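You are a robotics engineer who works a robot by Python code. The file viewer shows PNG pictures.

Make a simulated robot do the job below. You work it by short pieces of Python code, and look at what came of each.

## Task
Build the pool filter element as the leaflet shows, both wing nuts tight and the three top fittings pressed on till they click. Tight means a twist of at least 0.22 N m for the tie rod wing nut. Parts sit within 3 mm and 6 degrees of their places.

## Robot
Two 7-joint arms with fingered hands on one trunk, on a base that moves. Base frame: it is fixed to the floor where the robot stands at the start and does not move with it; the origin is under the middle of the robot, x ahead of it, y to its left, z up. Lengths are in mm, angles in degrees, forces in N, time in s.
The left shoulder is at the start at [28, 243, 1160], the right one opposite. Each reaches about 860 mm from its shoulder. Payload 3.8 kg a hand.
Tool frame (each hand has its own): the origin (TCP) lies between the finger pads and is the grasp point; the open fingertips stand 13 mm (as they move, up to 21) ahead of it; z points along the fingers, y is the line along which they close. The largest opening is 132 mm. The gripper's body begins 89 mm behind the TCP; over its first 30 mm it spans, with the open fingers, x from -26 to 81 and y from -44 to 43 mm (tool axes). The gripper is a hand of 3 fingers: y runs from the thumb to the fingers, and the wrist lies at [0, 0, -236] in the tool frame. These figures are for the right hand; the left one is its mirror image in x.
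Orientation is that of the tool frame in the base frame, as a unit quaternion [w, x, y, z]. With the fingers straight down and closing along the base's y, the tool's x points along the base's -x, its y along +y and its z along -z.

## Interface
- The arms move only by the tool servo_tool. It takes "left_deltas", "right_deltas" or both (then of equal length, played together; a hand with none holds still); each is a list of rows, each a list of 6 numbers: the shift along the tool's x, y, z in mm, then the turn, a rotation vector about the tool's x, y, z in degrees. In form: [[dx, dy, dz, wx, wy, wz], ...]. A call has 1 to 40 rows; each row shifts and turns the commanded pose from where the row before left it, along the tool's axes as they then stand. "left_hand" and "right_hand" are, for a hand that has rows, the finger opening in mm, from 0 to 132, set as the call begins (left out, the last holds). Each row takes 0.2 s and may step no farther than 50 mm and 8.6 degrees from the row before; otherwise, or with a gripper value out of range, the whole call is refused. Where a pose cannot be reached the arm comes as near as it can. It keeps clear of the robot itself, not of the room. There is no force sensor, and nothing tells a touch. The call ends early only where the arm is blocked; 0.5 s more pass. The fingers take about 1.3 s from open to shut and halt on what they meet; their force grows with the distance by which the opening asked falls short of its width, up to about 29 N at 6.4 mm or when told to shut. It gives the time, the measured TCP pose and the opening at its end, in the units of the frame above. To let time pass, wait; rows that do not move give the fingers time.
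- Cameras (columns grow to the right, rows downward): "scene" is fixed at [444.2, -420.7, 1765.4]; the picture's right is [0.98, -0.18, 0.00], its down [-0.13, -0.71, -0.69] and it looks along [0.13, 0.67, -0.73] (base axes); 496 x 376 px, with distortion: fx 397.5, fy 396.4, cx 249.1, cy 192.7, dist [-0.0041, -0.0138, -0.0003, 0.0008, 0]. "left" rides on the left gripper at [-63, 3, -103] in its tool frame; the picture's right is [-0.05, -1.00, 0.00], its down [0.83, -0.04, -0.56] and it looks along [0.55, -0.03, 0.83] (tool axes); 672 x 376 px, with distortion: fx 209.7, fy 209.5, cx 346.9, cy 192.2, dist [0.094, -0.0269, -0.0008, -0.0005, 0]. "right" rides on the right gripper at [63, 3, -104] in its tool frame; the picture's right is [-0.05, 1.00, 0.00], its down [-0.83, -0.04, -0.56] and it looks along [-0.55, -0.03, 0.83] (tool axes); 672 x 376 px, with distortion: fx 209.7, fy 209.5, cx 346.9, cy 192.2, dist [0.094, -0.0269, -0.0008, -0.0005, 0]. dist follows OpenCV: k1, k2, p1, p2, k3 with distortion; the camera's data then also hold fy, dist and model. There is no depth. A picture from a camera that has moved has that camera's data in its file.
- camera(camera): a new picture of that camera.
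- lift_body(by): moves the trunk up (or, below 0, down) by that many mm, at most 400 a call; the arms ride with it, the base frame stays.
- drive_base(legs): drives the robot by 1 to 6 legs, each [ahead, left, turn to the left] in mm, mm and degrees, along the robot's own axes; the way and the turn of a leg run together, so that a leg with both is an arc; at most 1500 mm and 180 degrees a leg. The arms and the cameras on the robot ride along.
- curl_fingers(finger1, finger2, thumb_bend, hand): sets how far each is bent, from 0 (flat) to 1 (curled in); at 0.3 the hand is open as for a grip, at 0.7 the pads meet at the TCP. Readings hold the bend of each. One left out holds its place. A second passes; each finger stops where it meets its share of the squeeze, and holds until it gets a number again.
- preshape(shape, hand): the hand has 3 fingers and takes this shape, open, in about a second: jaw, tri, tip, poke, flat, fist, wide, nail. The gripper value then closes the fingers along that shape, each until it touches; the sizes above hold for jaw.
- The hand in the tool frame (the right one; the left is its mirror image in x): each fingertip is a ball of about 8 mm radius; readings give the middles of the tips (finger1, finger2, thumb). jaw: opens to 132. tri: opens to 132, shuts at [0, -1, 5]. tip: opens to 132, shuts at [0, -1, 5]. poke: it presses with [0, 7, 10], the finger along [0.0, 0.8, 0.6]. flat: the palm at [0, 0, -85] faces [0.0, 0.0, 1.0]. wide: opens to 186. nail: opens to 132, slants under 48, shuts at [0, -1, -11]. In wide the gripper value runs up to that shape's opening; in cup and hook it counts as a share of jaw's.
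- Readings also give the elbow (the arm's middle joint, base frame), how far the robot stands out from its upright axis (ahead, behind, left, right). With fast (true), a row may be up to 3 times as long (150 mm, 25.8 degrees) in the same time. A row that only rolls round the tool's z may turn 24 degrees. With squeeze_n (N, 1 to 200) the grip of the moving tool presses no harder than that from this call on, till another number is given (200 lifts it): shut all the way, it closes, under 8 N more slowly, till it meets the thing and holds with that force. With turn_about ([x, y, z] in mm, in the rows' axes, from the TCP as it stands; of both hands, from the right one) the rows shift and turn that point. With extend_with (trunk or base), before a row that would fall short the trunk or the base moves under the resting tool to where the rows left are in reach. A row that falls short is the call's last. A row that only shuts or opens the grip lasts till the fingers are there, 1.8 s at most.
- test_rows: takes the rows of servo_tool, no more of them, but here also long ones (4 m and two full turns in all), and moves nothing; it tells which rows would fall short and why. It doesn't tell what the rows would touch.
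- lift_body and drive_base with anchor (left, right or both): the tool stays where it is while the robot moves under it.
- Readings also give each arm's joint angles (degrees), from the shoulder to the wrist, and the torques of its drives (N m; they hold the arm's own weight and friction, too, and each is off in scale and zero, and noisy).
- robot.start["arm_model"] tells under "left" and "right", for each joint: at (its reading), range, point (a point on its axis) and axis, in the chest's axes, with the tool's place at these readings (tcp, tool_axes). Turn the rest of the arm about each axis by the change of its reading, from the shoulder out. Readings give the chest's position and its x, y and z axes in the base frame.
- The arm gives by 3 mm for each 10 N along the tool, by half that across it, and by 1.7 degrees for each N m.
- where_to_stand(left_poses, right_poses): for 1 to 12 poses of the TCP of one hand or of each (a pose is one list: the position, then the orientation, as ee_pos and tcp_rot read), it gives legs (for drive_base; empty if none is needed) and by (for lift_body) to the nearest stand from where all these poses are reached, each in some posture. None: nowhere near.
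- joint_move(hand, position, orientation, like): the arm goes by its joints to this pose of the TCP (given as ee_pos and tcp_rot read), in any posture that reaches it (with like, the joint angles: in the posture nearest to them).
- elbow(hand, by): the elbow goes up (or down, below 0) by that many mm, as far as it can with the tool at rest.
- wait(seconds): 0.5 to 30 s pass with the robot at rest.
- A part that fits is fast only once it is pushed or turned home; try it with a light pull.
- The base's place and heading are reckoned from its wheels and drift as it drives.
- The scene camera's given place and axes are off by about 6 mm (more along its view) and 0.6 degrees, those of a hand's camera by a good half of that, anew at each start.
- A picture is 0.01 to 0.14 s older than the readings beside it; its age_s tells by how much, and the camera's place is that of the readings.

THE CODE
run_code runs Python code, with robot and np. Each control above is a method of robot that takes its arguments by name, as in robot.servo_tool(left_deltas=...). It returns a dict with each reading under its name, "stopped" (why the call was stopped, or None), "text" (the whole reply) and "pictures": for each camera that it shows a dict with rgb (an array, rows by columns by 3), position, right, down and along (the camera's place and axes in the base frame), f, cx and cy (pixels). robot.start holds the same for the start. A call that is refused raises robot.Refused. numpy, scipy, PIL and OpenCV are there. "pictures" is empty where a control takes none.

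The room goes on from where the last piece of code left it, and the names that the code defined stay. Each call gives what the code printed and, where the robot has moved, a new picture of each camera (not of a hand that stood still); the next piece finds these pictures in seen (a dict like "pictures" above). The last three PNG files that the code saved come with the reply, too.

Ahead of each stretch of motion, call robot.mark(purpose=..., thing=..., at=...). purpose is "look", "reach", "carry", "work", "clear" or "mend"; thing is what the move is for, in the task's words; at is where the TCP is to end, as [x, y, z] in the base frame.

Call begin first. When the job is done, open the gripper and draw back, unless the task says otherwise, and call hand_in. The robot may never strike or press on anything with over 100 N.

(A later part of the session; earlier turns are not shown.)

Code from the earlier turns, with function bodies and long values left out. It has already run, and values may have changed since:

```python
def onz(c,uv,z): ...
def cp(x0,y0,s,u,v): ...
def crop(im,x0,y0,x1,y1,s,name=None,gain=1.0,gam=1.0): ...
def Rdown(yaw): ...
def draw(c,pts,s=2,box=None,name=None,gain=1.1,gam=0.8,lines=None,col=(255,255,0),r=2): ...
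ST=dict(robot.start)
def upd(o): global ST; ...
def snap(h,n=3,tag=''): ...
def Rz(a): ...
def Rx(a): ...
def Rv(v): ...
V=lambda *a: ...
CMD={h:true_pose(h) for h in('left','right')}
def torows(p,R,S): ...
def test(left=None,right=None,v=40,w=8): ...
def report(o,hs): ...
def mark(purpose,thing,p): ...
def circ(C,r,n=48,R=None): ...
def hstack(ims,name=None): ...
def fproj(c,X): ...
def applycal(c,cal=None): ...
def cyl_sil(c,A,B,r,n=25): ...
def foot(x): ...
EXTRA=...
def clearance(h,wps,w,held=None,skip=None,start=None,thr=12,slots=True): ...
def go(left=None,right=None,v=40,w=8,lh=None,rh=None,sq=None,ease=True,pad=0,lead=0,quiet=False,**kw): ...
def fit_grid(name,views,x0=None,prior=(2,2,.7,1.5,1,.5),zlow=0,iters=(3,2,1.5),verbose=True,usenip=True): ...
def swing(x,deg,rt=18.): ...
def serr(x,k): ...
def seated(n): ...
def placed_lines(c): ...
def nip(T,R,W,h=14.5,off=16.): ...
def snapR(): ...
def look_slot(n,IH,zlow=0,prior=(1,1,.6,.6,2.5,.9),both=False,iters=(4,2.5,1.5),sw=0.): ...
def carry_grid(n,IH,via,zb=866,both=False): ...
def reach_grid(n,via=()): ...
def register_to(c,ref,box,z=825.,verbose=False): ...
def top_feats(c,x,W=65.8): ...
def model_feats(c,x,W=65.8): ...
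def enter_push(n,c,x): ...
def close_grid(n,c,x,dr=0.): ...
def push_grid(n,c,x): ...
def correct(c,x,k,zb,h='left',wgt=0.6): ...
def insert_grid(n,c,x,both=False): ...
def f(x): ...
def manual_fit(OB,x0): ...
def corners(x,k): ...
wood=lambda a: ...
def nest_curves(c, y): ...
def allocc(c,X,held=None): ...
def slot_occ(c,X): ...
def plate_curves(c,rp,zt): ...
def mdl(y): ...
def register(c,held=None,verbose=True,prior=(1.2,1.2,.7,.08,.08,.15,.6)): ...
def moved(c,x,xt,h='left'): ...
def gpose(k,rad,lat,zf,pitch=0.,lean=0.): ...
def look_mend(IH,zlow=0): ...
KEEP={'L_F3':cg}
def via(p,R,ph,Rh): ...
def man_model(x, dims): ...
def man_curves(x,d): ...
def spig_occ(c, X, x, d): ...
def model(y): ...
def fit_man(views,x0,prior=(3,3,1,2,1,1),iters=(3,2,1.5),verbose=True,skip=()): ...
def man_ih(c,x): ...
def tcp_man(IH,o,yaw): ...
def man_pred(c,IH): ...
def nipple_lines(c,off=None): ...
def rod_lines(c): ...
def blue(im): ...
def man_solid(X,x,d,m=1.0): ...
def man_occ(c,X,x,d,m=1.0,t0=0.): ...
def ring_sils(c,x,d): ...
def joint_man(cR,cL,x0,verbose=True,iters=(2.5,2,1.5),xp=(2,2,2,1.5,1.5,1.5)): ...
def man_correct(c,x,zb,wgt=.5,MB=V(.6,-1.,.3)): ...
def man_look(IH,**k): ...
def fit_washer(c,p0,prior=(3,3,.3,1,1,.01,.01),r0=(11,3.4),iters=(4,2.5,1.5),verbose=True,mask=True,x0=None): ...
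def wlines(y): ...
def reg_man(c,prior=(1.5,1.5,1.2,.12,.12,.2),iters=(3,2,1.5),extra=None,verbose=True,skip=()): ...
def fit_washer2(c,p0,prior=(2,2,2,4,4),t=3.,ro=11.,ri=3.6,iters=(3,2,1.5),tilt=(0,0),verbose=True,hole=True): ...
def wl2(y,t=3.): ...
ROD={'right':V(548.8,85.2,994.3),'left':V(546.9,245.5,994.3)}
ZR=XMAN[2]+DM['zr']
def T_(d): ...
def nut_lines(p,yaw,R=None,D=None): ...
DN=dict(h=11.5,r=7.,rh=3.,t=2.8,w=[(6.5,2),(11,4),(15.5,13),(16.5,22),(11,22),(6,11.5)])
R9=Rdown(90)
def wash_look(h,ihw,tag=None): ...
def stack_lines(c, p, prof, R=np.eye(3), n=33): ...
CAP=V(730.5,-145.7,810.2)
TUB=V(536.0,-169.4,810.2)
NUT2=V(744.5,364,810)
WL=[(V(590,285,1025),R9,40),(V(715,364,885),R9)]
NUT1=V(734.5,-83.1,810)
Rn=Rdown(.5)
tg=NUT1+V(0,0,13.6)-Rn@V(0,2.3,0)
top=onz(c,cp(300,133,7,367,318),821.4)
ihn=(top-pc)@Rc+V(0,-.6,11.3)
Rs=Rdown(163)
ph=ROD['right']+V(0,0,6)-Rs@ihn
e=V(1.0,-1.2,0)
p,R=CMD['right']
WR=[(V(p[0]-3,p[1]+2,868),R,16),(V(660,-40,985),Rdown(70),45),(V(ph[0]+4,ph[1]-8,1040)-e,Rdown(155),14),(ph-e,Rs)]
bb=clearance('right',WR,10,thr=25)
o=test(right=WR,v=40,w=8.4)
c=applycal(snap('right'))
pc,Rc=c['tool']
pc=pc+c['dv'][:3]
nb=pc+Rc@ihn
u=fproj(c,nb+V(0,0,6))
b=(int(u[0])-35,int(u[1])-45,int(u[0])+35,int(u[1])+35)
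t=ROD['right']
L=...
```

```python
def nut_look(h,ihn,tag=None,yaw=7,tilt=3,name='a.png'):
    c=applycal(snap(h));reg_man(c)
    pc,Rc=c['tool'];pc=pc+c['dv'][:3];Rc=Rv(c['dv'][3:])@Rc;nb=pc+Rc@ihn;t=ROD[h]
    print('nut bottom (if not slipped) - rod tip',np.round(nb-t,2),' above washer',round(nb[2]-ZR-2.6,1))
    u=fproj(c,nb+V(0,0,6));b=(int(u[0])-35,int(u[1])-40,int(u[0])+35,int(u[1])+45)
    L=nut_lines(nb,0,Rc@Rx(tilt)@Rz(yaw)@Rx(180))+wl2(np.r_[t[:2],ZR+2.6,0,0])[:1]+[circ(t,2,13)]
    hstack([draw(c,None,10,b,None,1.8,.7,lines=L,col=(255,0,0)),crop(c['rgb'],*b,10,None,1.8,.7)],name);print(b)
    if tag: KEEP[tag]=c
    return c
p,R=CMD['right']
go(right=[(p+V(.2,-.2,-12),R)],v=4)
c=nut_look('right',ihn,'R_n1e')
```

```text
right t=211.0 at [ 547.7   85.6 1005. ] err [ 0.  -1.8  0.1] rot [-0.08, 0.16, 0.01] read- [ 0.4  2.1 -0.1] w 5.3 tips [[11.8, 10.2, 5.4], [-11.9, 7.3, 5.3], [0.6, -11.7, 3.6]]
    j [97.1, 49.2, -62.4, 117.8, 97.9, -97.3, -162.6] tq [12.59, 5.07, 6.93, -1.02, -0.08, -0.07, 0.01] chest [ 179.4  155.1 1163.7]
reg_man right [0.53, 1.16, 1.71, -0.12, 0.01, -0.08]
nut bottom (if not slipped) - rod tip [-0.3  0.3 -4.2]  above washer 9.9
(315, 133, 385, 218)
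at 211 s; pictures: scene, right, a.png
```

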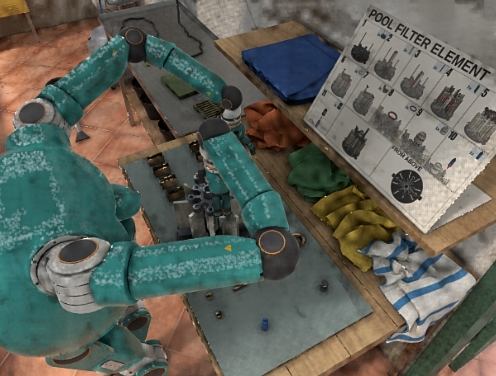

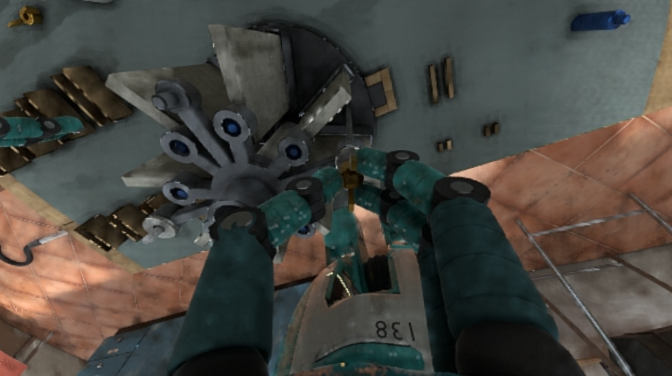

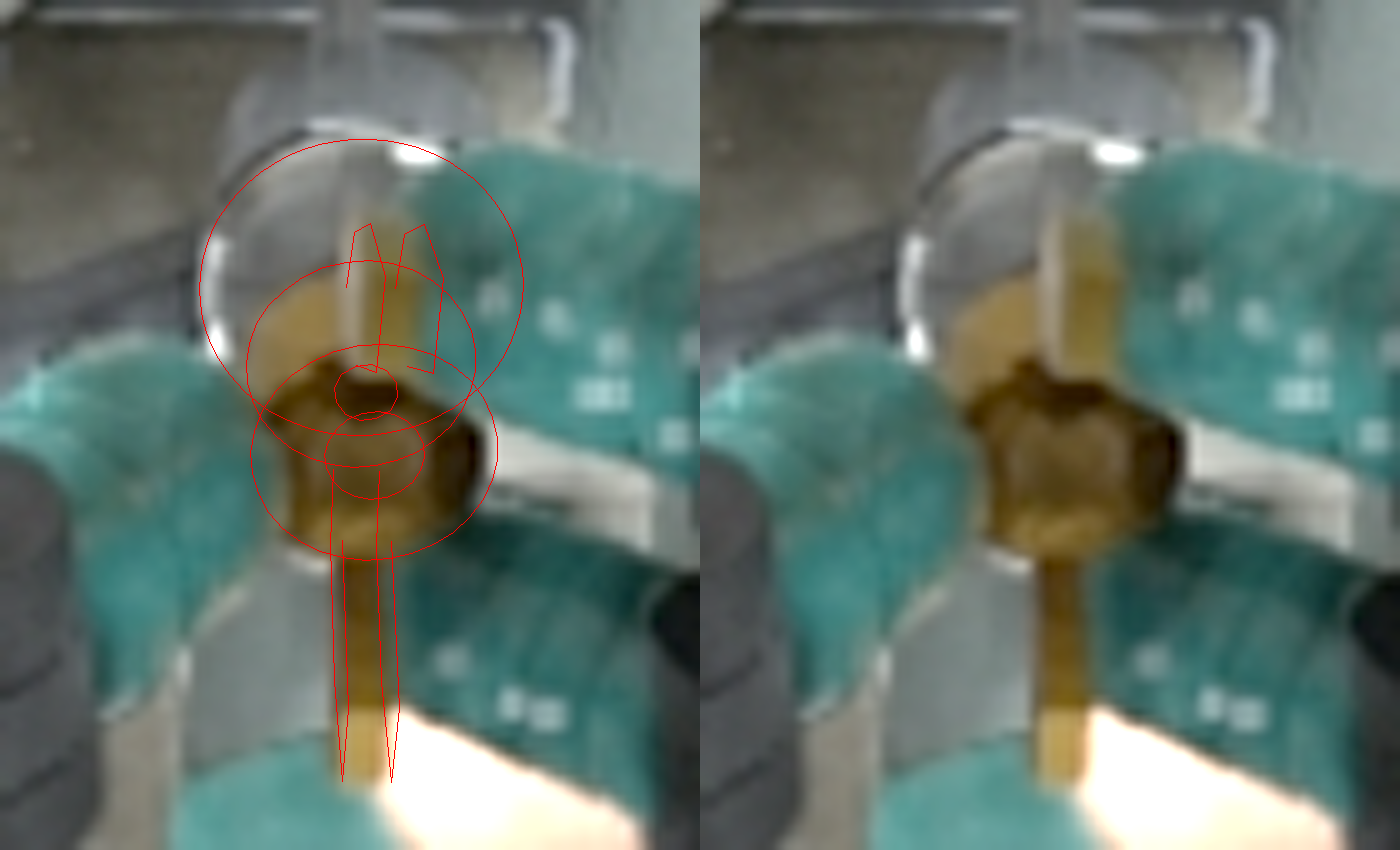

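```python
p,R=CMD['right']
go(right=[(p+V(0,0,-4),R)],v=2)
ihn=V(.6,.9,16.6)
c=nut_look('right',ihn,'R_n1f',yaw=5,tilt=1)
```

```text
right t=211.7 at [548.2  87.4 999.5] err [ 0.6  0.  -1.5] rot [-0.06, 0.1, -0.17] read- [0.8 0.4 1.5] w 5.3 tips [[11.8, 10.2, 5.4], [-11.9, 7.3, 5.3], [0.6, -11.7, 3.6]]
    j [96.7, 49.2, -62.7, 118.0, 97.3, -97.0, -162.6] tq [12.56, 4.24, 6.38, -1.13, -0.1, -0.05, -0.05] chest [ 179.4  155.1 1163.7]
reg_man right [0.02, -0.71, 2.68, -0.04, -0.0, 0.1]
nut bottom (if not slipped) - rod tip [-0.3  0.4 -8.7]  above washer 5.3
(315, 133, 385, 218)
at 212 s; pictures: scene, right, a.png
```

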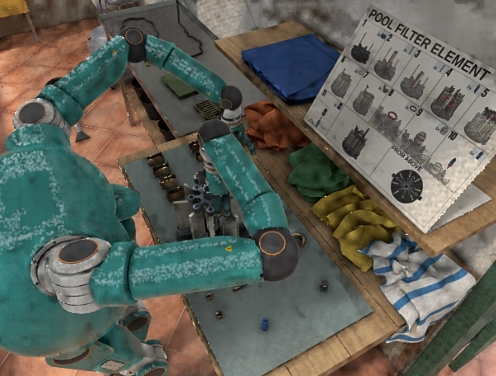

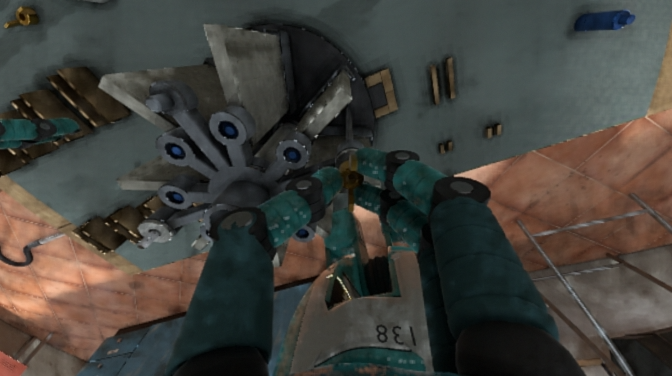

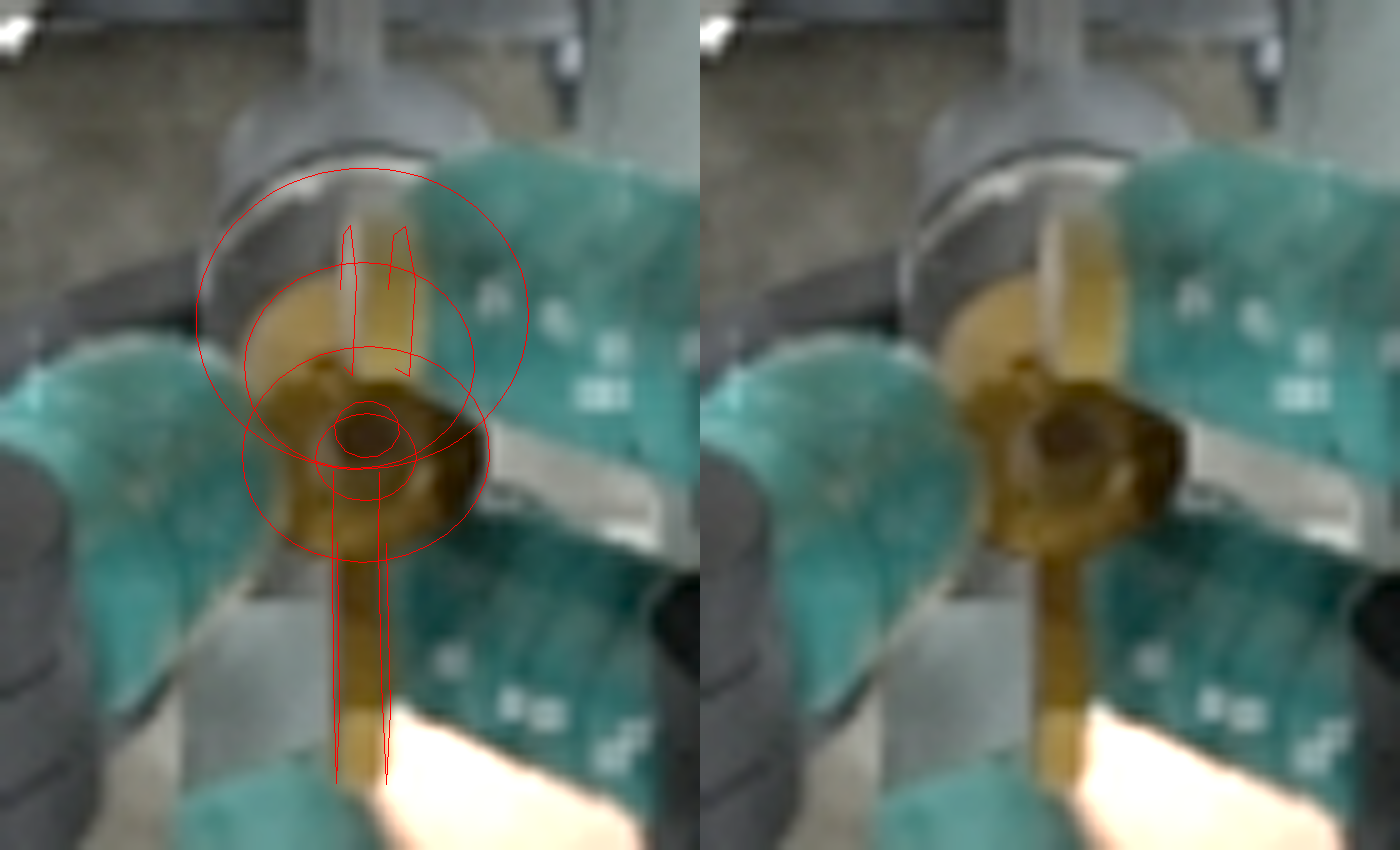

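```python
p,R=CMD['right']
go(right=[(p+V(0,0,-4),R)],v=2)
c=nut_look('right',ihn,'R_n1g',yaw=5,tilt=1)
```

```text
right t=212.6 at [547.3  85.3 998.9] err [-0.3 -2.1  2. ] rot [-0.15, 0.2, -0.04] read- [2.2 3.  0.3] w 5.0 tips [[11.8, 10.2, 5.4], [-11.9, 7.3, 5.3], [0.6, -11.7, 3.6]]
    j [96.4, 49.1, -62.8, 118.0, 96.9, -96.8, -162.7] tq [12.11, 4.17, 5.59, -1.17, -0.12, -0.08, 0.02] chest [ 179.1  155.1 1163.8]
reg_man right [1.22, 1.16, 0.98, 0.03, -0.01, 0.05]
nut bottom (if not slipped) - rod tip [  0.    0.2 -11. ]  above washer 3.1
(315, 133, 385, 218)
at 213 s; pictures: scene, a.png
```

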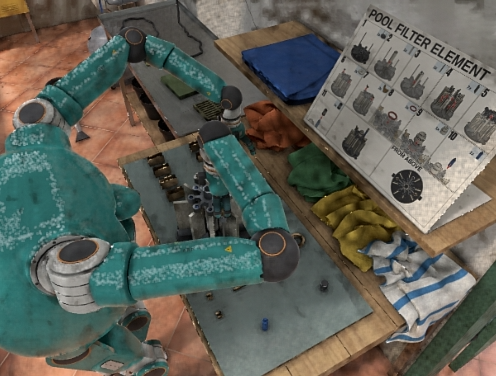

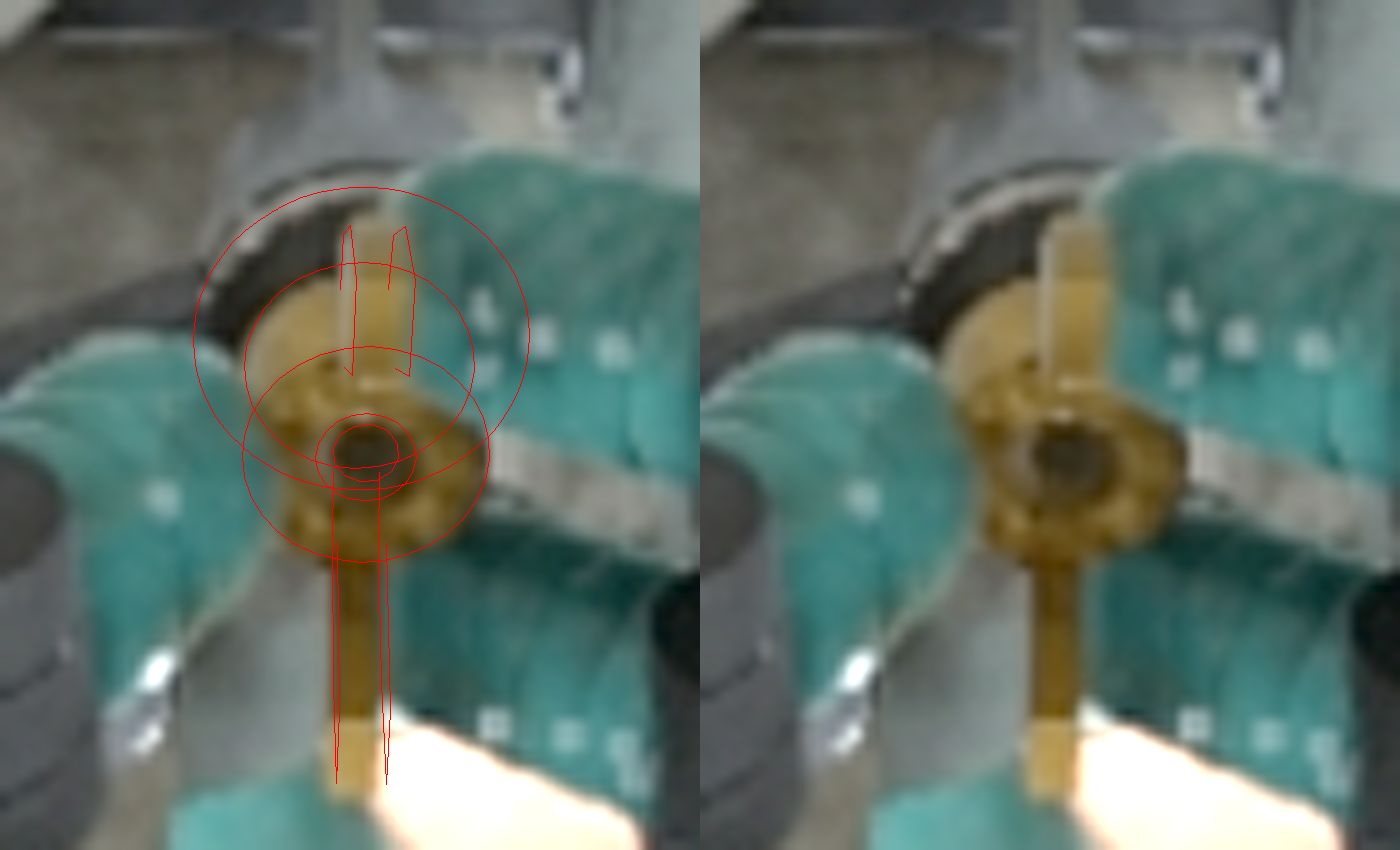

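```python
def twist(h,deg,dz=0.,step=20.,about=None,wd=None,sq=None,lead=0,pad=0,shift=(0,0)):
    # deg>0: clockwise seen from above; dz>0: down
    about=ihn if about is None else about
    n=max(1,int(np.ceil(abs(deg)/step)));wt=np.ones(n)
    if n>=3: 
        wt=np.r_[.5,np.ones(n-1),.5]
    s=np.cumsum(wt)/wt.sum();p,R=CMD[h];a=p+R@V(about[0],about[1],0);S=[]
    for f in s:
        Q=Rz(-deg*f);S.append((a+Q@(p-a)+f*V(shift[0],shift[1],-dz),Q@R))
    k={h+'_deltas':[[0.]*6]*lead+torows(p,R,S)+[[0.]*6]*pad}
    if wd is not None:k[h+'_hand']=wd
    if sq is not None:k['squeeze_n']=sq
    big=abs(deg)*wt.max()/wt.sum()>8.5
    o=upd(robot.servo_tool(**k,**({'fast':True} if big else {})));CMD[h]=S[-1]
    if o.get('stopped'): print(o['text'])
    report(o,[h]);return o
def tq7(h,n=12):
    T=[]
    for i in range(n):
        o=robot.camera(camera=h)
        if h+'_joint torques' not in o: return None
        T.append(o[h+'_joint torques'])
    T=np.array(T);return T.mean(0),T.std(0)
print(tq7('right'),ST['time'])
o=robot.camera(camera='right');print(o.keys())
mark('work','tie rod wing nut',CMD['right'][0]+V(0,0,-2))
twist('right',120,.5)
c=nut_look('right',ihn,'R_n1h',yaw=5,tilt=1)
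```

```text
None 212.6
dict_keys(['stopped', 'text', 'taken', 'pictures'])
right t=214.4 at [549.9  84.4 997.3] err [ 0.8 -1.7  0.8] rot [-0.22, -0.27, -0.16] read- [0.2 1.2 0. ] w 5.1 tips [[12.4, 8.9, 4.2], [-11.9, 7.3, 5.3], [0.6, -11.7, 3.6]]
    j [99.5, 50.7, -67.6, 117.8, 98.1, -92.8, -43.6] tq [11.82, 4.37, 5.37, -1.27, 0.26, 0.0, 0.08] chest [ 178.5  155.8 1164.5]
reg_man right [0.02, 1.22, 1.66, 0.08, 0.01, 0.0]
nut bottom (if not slipped) - rod tip [  0.1   0.6 -12. ]  above washer 2.1
(315, 133, 385, 218)
at 214 s; pictures: scene, right, a.png
```

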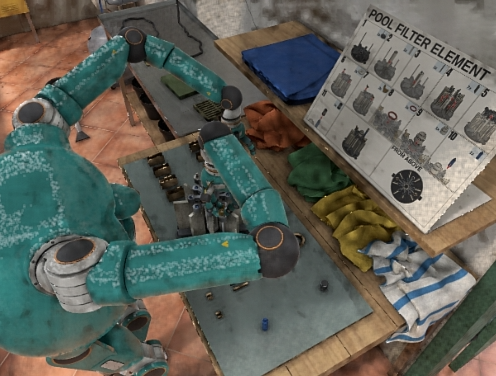

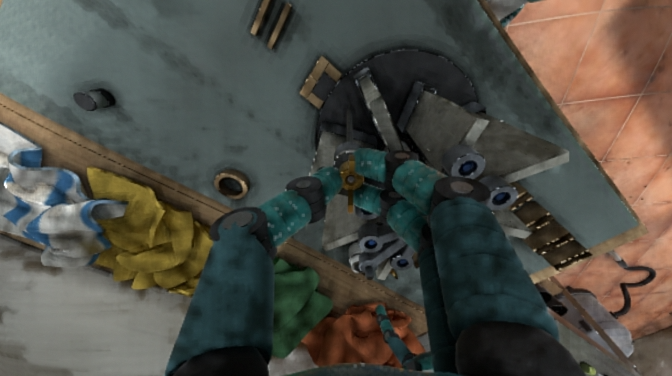

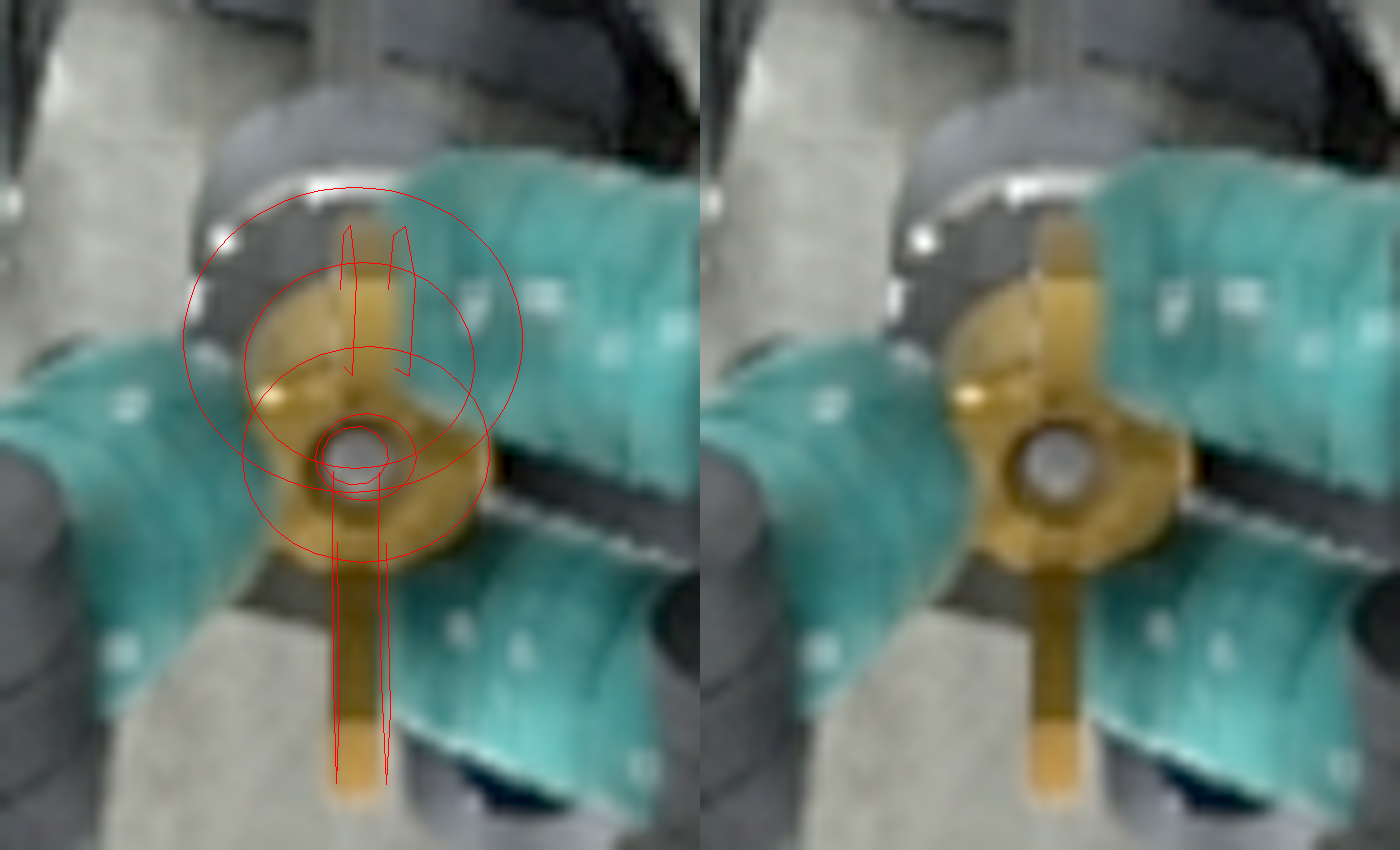

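```python
ihn=V(.5,.5,15.7)
twist('right',214,.7)
print([l for l in ST['text'].split('\n') if 'right joints allow' in l])
c=nut_look('right',ihn,'R_n1i',yaw=3,tilt=0)
```

```text
right t=217.2 at [548.4  86.  996.9] err [ 0.6 -0.5  1.1] rot [-0.09, 0.42, 0.04] read- [-0.7  0.1 -0.4] w 6.0 tips [[12.4, 8.9, 4.2], [-12.3, 6.5, 5.5], [0.6, -11.7, 3.6]]
    j [109.3, 53.2, -79.6, 118.1, 103.1, -83.3, 168.5] tq [11.74, 5.58, 5.23, -2.47, -0.8, -0.48, 0.09] chest [ 178.4  156.2 1164.4]
["right joints allow a turn about the tool's z of: [0.0, -340.0]"]
reg_man right [-0.28, 0.02, 1.49, -0.02, -0.1, 0.15]
nut bottom (if not slipped) - rod tip [ -0.2   0.4 -11.6]  above washer 2.4
(315, 134, 385, 219)
at 217 s; pictures: scene, right, a.png
```

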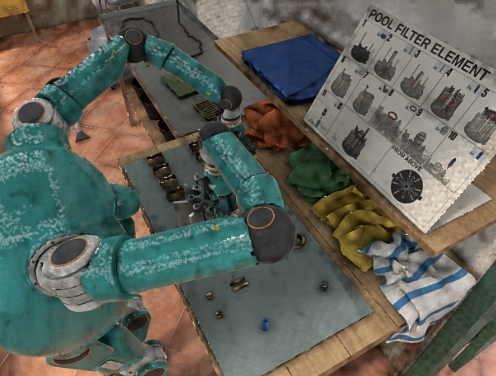

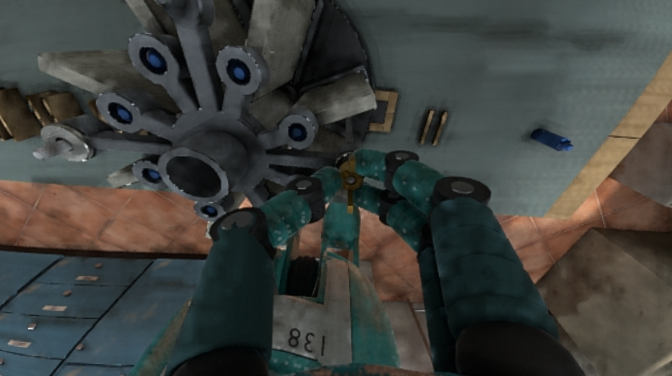

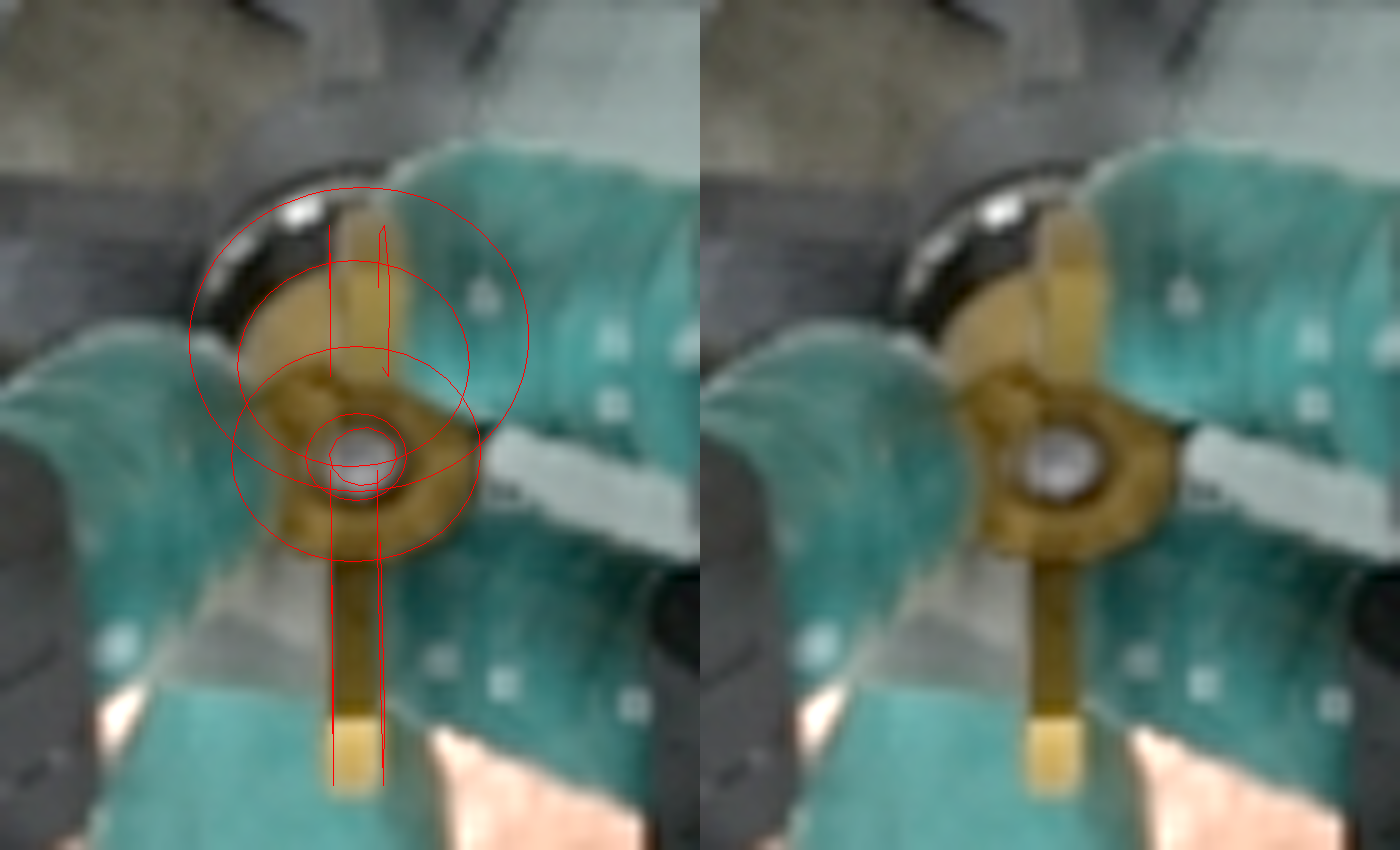

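```python
twist('right',-336,-1.2,step=24,wd=36,lead=2,shift=(.2,-.3))
c=applycal(snap('right'));reg_man(c);KEEP['R_n1j']=c;t=ROD['right']
def free_look(c,h,zb,yaw,name='a.png'):
    t=ROD[h];nb=V(t[0],t[1],zb);u=fproj(c,nb+V(0,0,6));b=(int(u[0])-35,int(u[1])-35,int(u[0])+35,int(u[1])+45)
    L=nut_lines(nb,yaw)+wl2(np.r_[t[:2],ZR+2.6,0,0])[:1]+[circ(t,2,13)]
    hstack([draw(c,None,11,b,None,1.6,.7,lines=L,col=(255,0,0)),crop(c['rgb'],*b,11,None,1.6,.7)],name);print(b)
free_look(c,'right',ZR+2.6+2.4,163-334-4)
```

```text
right t=222.0 at [550.3  83.7 996. ] err [ 2.1 -2.7 -1. ] rot [0.03, 0.16, 0.1] read- [-1.2  3.1  0.8] w 35.4 tips [[12.1, 26.1, 4.3], [-12.3, 26.1, 4.3], [0.1, -27.1, 3.9]]
    j [95.4, 49.1, -62.6, 117.8, 96.3, -96.9, -165.3] tq [13.07, 4.79, 6.67, -1.34, 0.01, -0.17, -0.03] chest [ 178.9  155.9 1164.2]
reg_man right [-0.15, 1.48, 1.1, -0.08, -0.03, 0.3]
(314, 143, 384, 223)
at 222 s; pictures: scene, right, a.png
```

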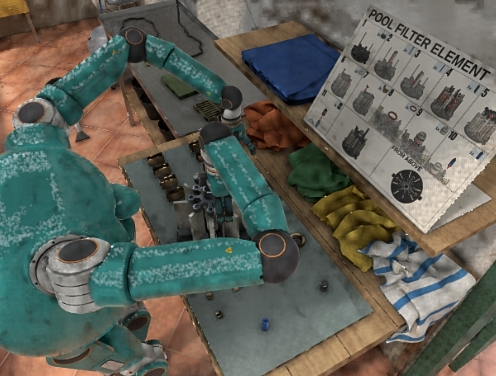

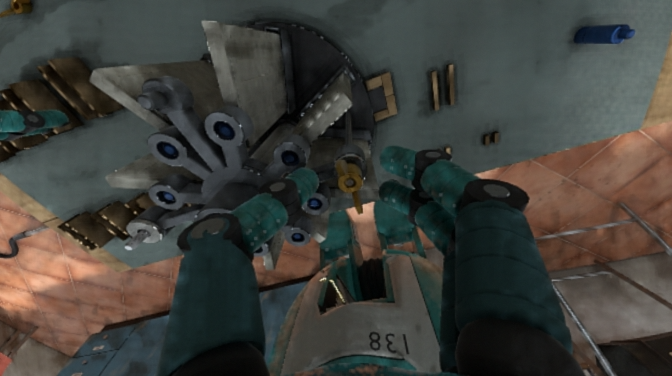

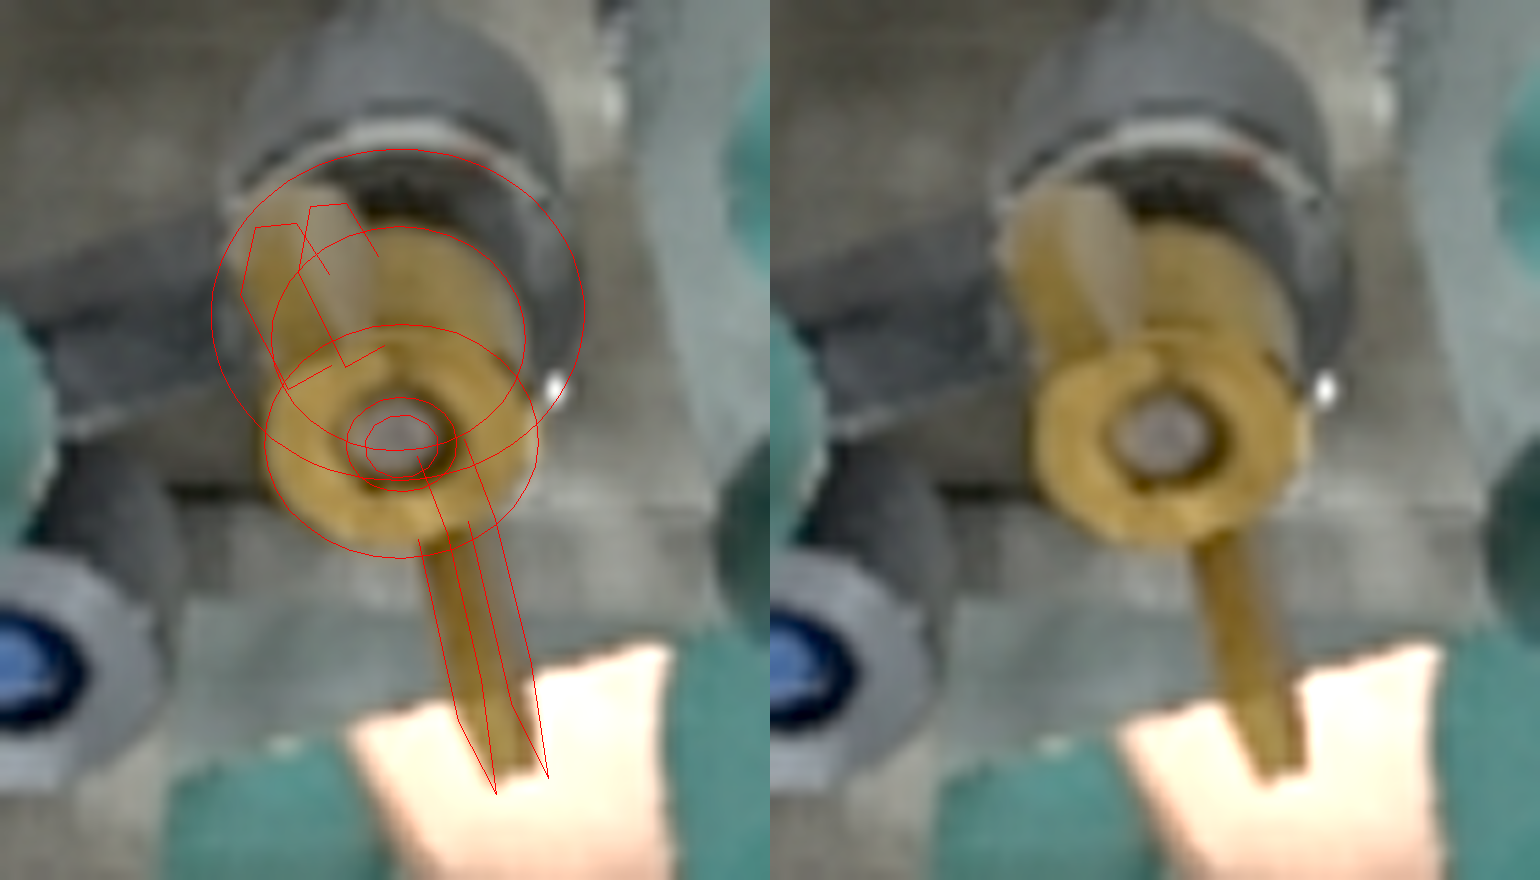

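```python
ihn=V(.4,.7,15.)
twist('right',180,.4,wd=0,sq=16,lead=4,shift=(-.6,.3))
c=nut_look('right',ihn,'R_n1k',yaw=3,tilt=0)
```

```text
right t=226.0 at [549.   85.4 996. ] err [ 1.   0.2 -0.6] rot [0.12, 0.08, 0.03] read- [-1.5  0.  -0.1] w 4.8 tips [[11.3, 5.5, 3.9], [-12.7, 11.7, 5.2], [-0.3, -11.2, 4.0]]
    j [101.8, 51.9, -70.5, 118.5, 99.5, -90.2, 14.1] tq [13.41, 6.35, 7.69, -3.08, -0.98, -0.14, 0.08] chest [ 177.5  156.7 1163.6]
reg_man right [-1.93, -0.64, 0.88, -0.02, 0.05, -0.16]
nut bottom (if not slipped) - rod tip [ -2.    0.3 -12.4]  above washer 1.6
(315, 135, 385, 220)
at 226 s; pictures: scene, right, a.png
```

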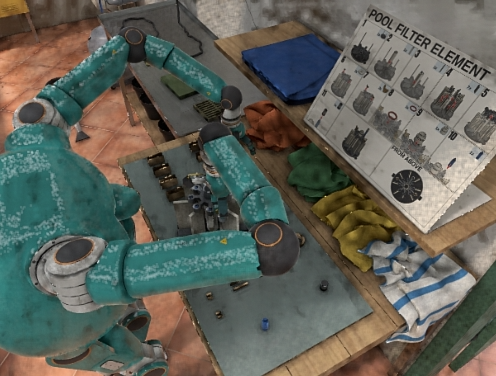

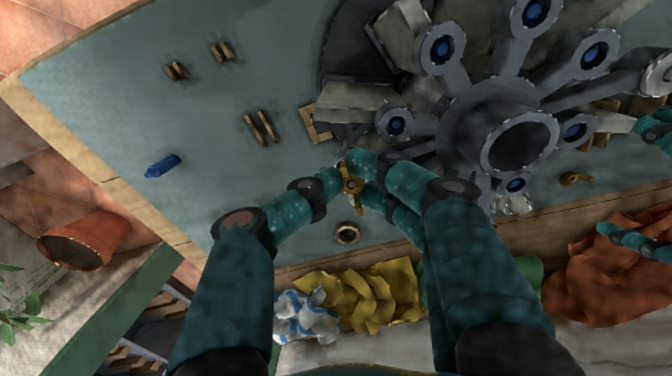

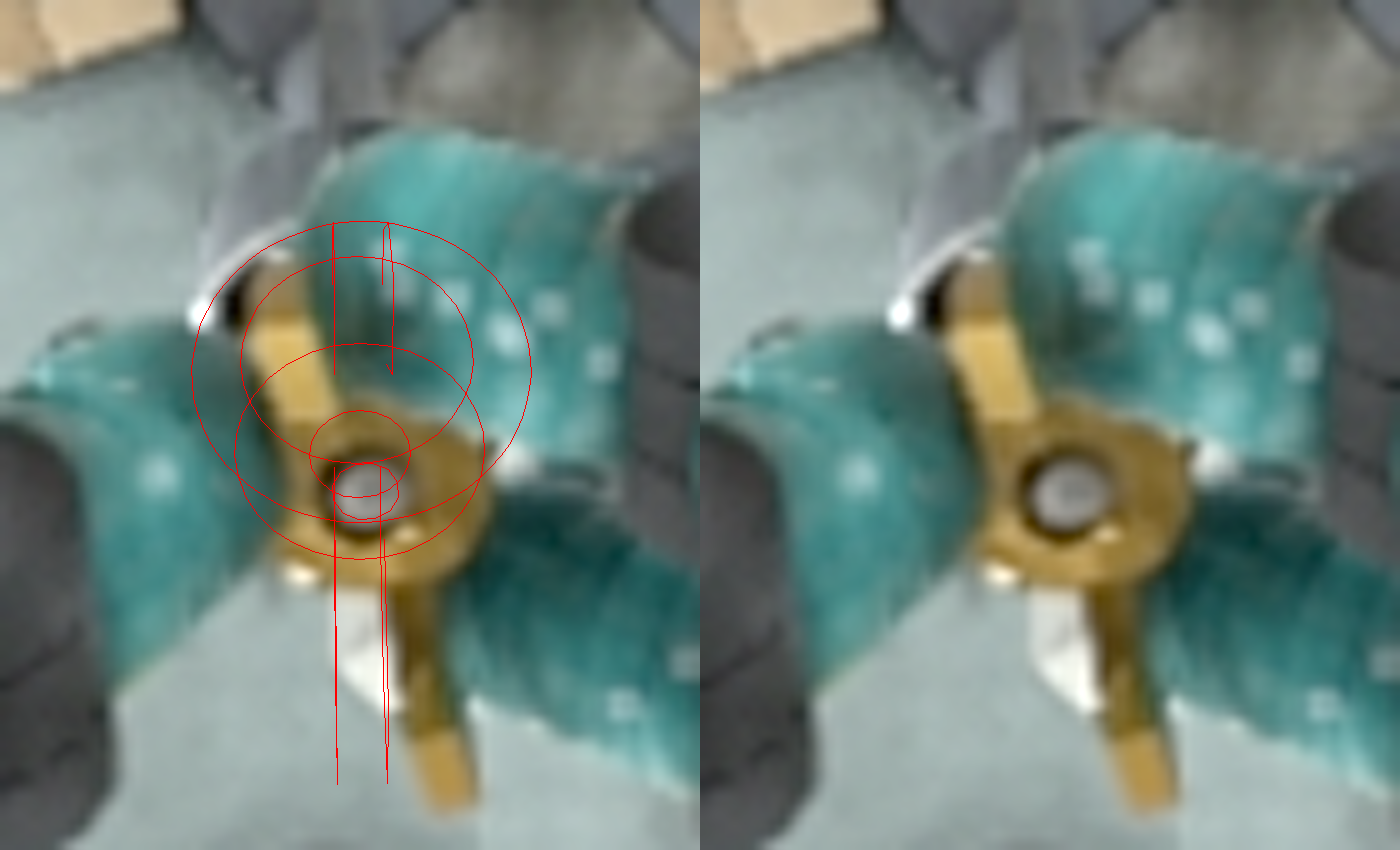

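```python
def nut_axis(c,h):
    pc,Rc=c['tool'];pc=pc+c['dv'][:3];Rc=Rv(c['dv'][3:])@Rc;q=(ROD[h]-pc)@Rc;return V(q[0],q[1],0)
NB={'right':V(.7,-.7,0),'left':V(-1.3,1.,0)}
def relief(h,ax):
    p,R=CMD[h];d=ROD[h]-(p+NB[h]+R@ax);return d[:2]
ax=nut_axis(c,'right');print(ax,relief('right',ax))
ihn=V(ax[0],ax[1],15.)
twist('right',152,.4,shift=relief('right',ax))
c=nut_look('right',ihn,'R_n1l',yaw=-19,tilt=0)
```

```text
[-1.6  0.9  0. ] [-1.6  0.3]
right t=228.1 at [550.3  87.  995.3] err [ 0.9 -0.2 -0.8] rot [0.18, 0.05, 0.13] read- [0.3 2.  1.1] w 4.8 tips [[11.3, 5.5, 3.9], [-11.6, 10.7, 5.7], [-0.8, -12.6, 4.0]]
    j [109.4, 53.2, -79.4, 118.1, 102.7, -83.3, 164.5] tq [13.84, 6.0, 6.67, -1.78, -0.1, -0.7, 0.07] chest [ 178.   157.  1164.1]
reg_man right [0.49, -0.32, 1.82, -0.06, -0.11, -0.04]
nut bottom (if not slipped) - rod tip [  0.7   0.2 -12.2]  above washer 1.9
(315, 138, 385, 223)
at 228 s; pictures: scene, right, a.png
```

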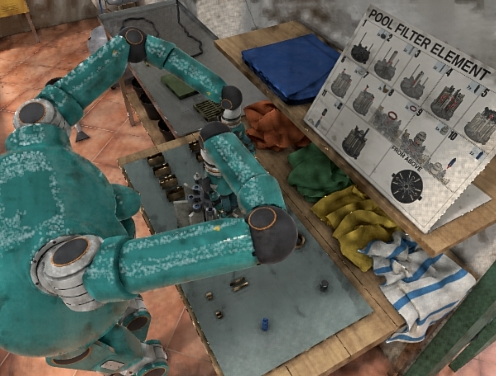

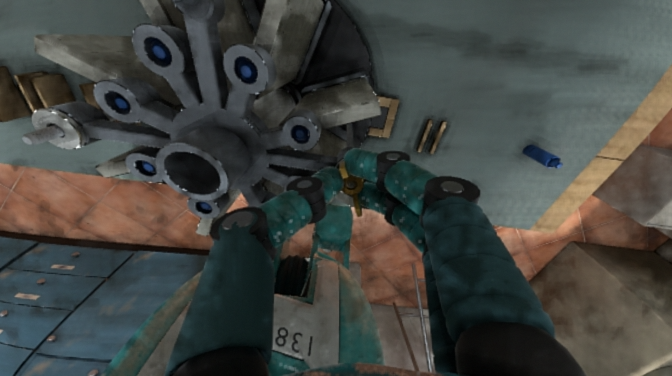

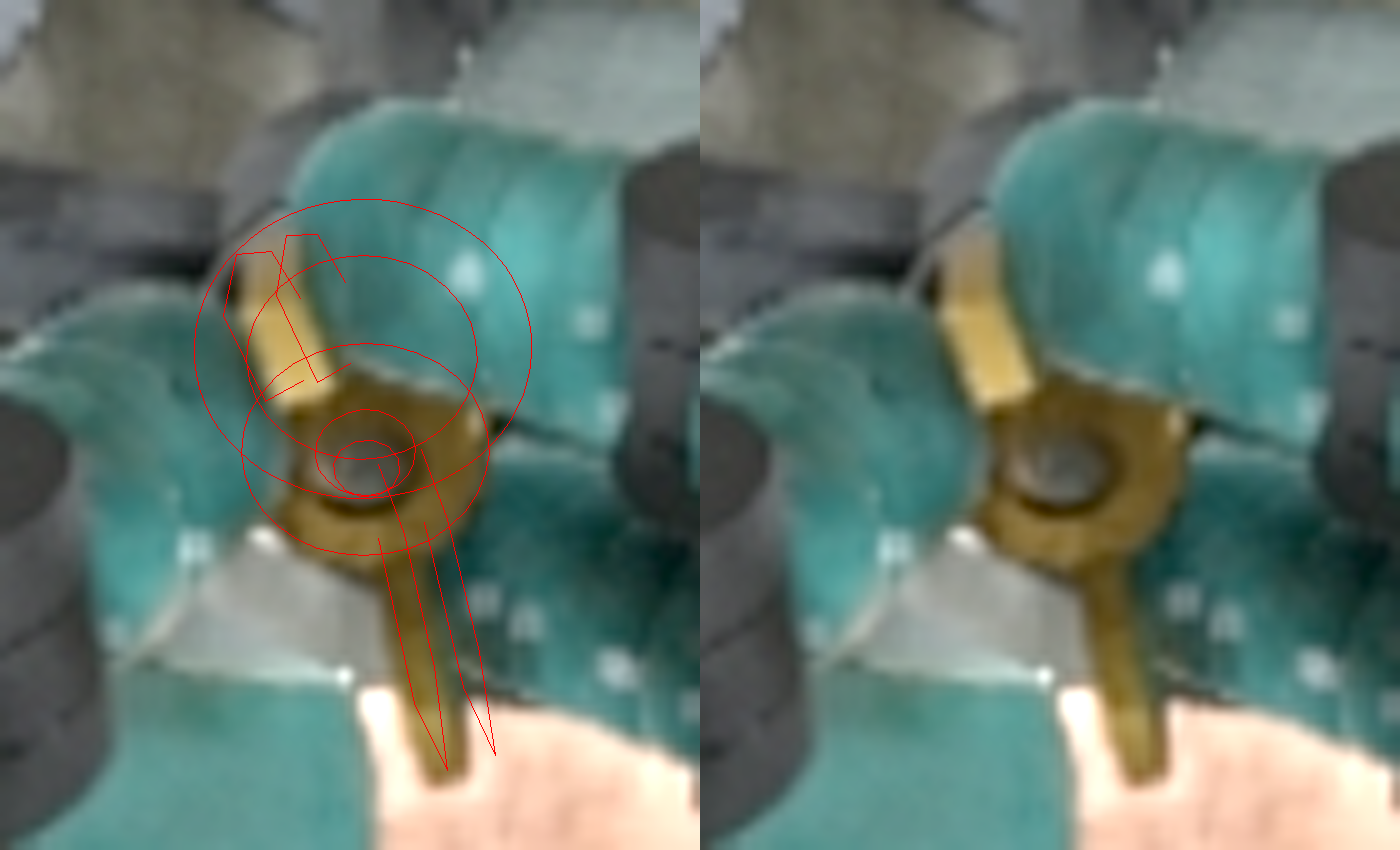

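```python
def psi(h):
    R=CMD[h][1];return np.degrees(np.arctan2(-R[1,0],-R[0,0]))
AX={'right':V(.2,.9,0),'left':V(-.2,.9,0)}
def back(h,deg,zt,wd=36):
    # open, turn back about the rod, end centred with TCP height zt
    p,R=CMD[h];Rn=Rz(deg)@R;pn=ROD[h]-NB[h]-Rn@AX[h];ab=(ROD[h]-NB[h]-p)@R;ab[2]=0
    a=p+R@ab;pe=a+Rz(deg)@(p-a)
    return twist(h,-deg,p[2]-zt,step=24,about=ab,wd=wd,lead=2,shift=(pn-pe)[:2])
print(CMD['right'][0],psi('right'))
back('right',195,995.9)
c=applycal(snap('right'));reg_man(c);KEEP['R_n1m']=c;free_look(c,'right',ZR+2.6+1.8,psi('right'),'b.png')
ax=nut_axis(c,'right');print(ax)
ihn=V(.5*ax[0]+.1,.9,15.)
twist('right',180,.5,wd=0,sq=18,lead=4,shift=relief('right',ihn*V(1,1,0)))
c=nut_look('right',ihn,'R_n1n',yaw=0,tilt=0)
```

```text
[549.4  87.2 996.1] -166.99999999999997
right t=231.9 at [549.3  84.3 996.4] err [ 0.6 -0.9  0.5] rot [0.1, 0.24, 0.27] read- [0.9 0.2 0.4] w 35.0 tips [[12.5, 25.2, 5.1], [-12.0, 26.1, 5.7], [-0.6, -26.6, 4.3]]
    j [99.1, 51.0, -67.3, 118.1, 98.2, -92.8, -29.2] tq [12.85, 4.37, 6.72, -1.57, 0.05, -0.22, 0.06] chest [ 178.4  155.3 1165.5]
reg_man right [-0.37, 0.22, 0.92, 0.07, -0.05, -0.04]
(315, 141, 385, 221)
[-0.2  0.7  0. ]
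right t=236.2 at [548.2  84.9 995.9] err [ 0.6 -1.8  0.5] rot [0.14, -0.15, -0.1] read- [ 0.6  2.  -1.4] w 3.0 tips [[12.0, 7.6, 5.1], [-12.8, 10.6, 5.4], [0.7, -11.0, 4.3]]
    j [108.5, 53.2, -78.4, 118.5, 102.2, -83.9, 150.3] tq [12.25, 5.68, 5.82, -2.23, -0.14, -0.65, 0.09] chest [ 178.5  155.7 1164.3]
reg_man right [0.48, 2.23, 0.48, -0.18, 0.04, -0.13]
nut bottom (if not slipped) - rod tip [  0.3   1.1 -12.9]  above washer 1.2
(315, 136, 385, 221)
at 236 s; pictures: scene, right, b.png, a.png
```

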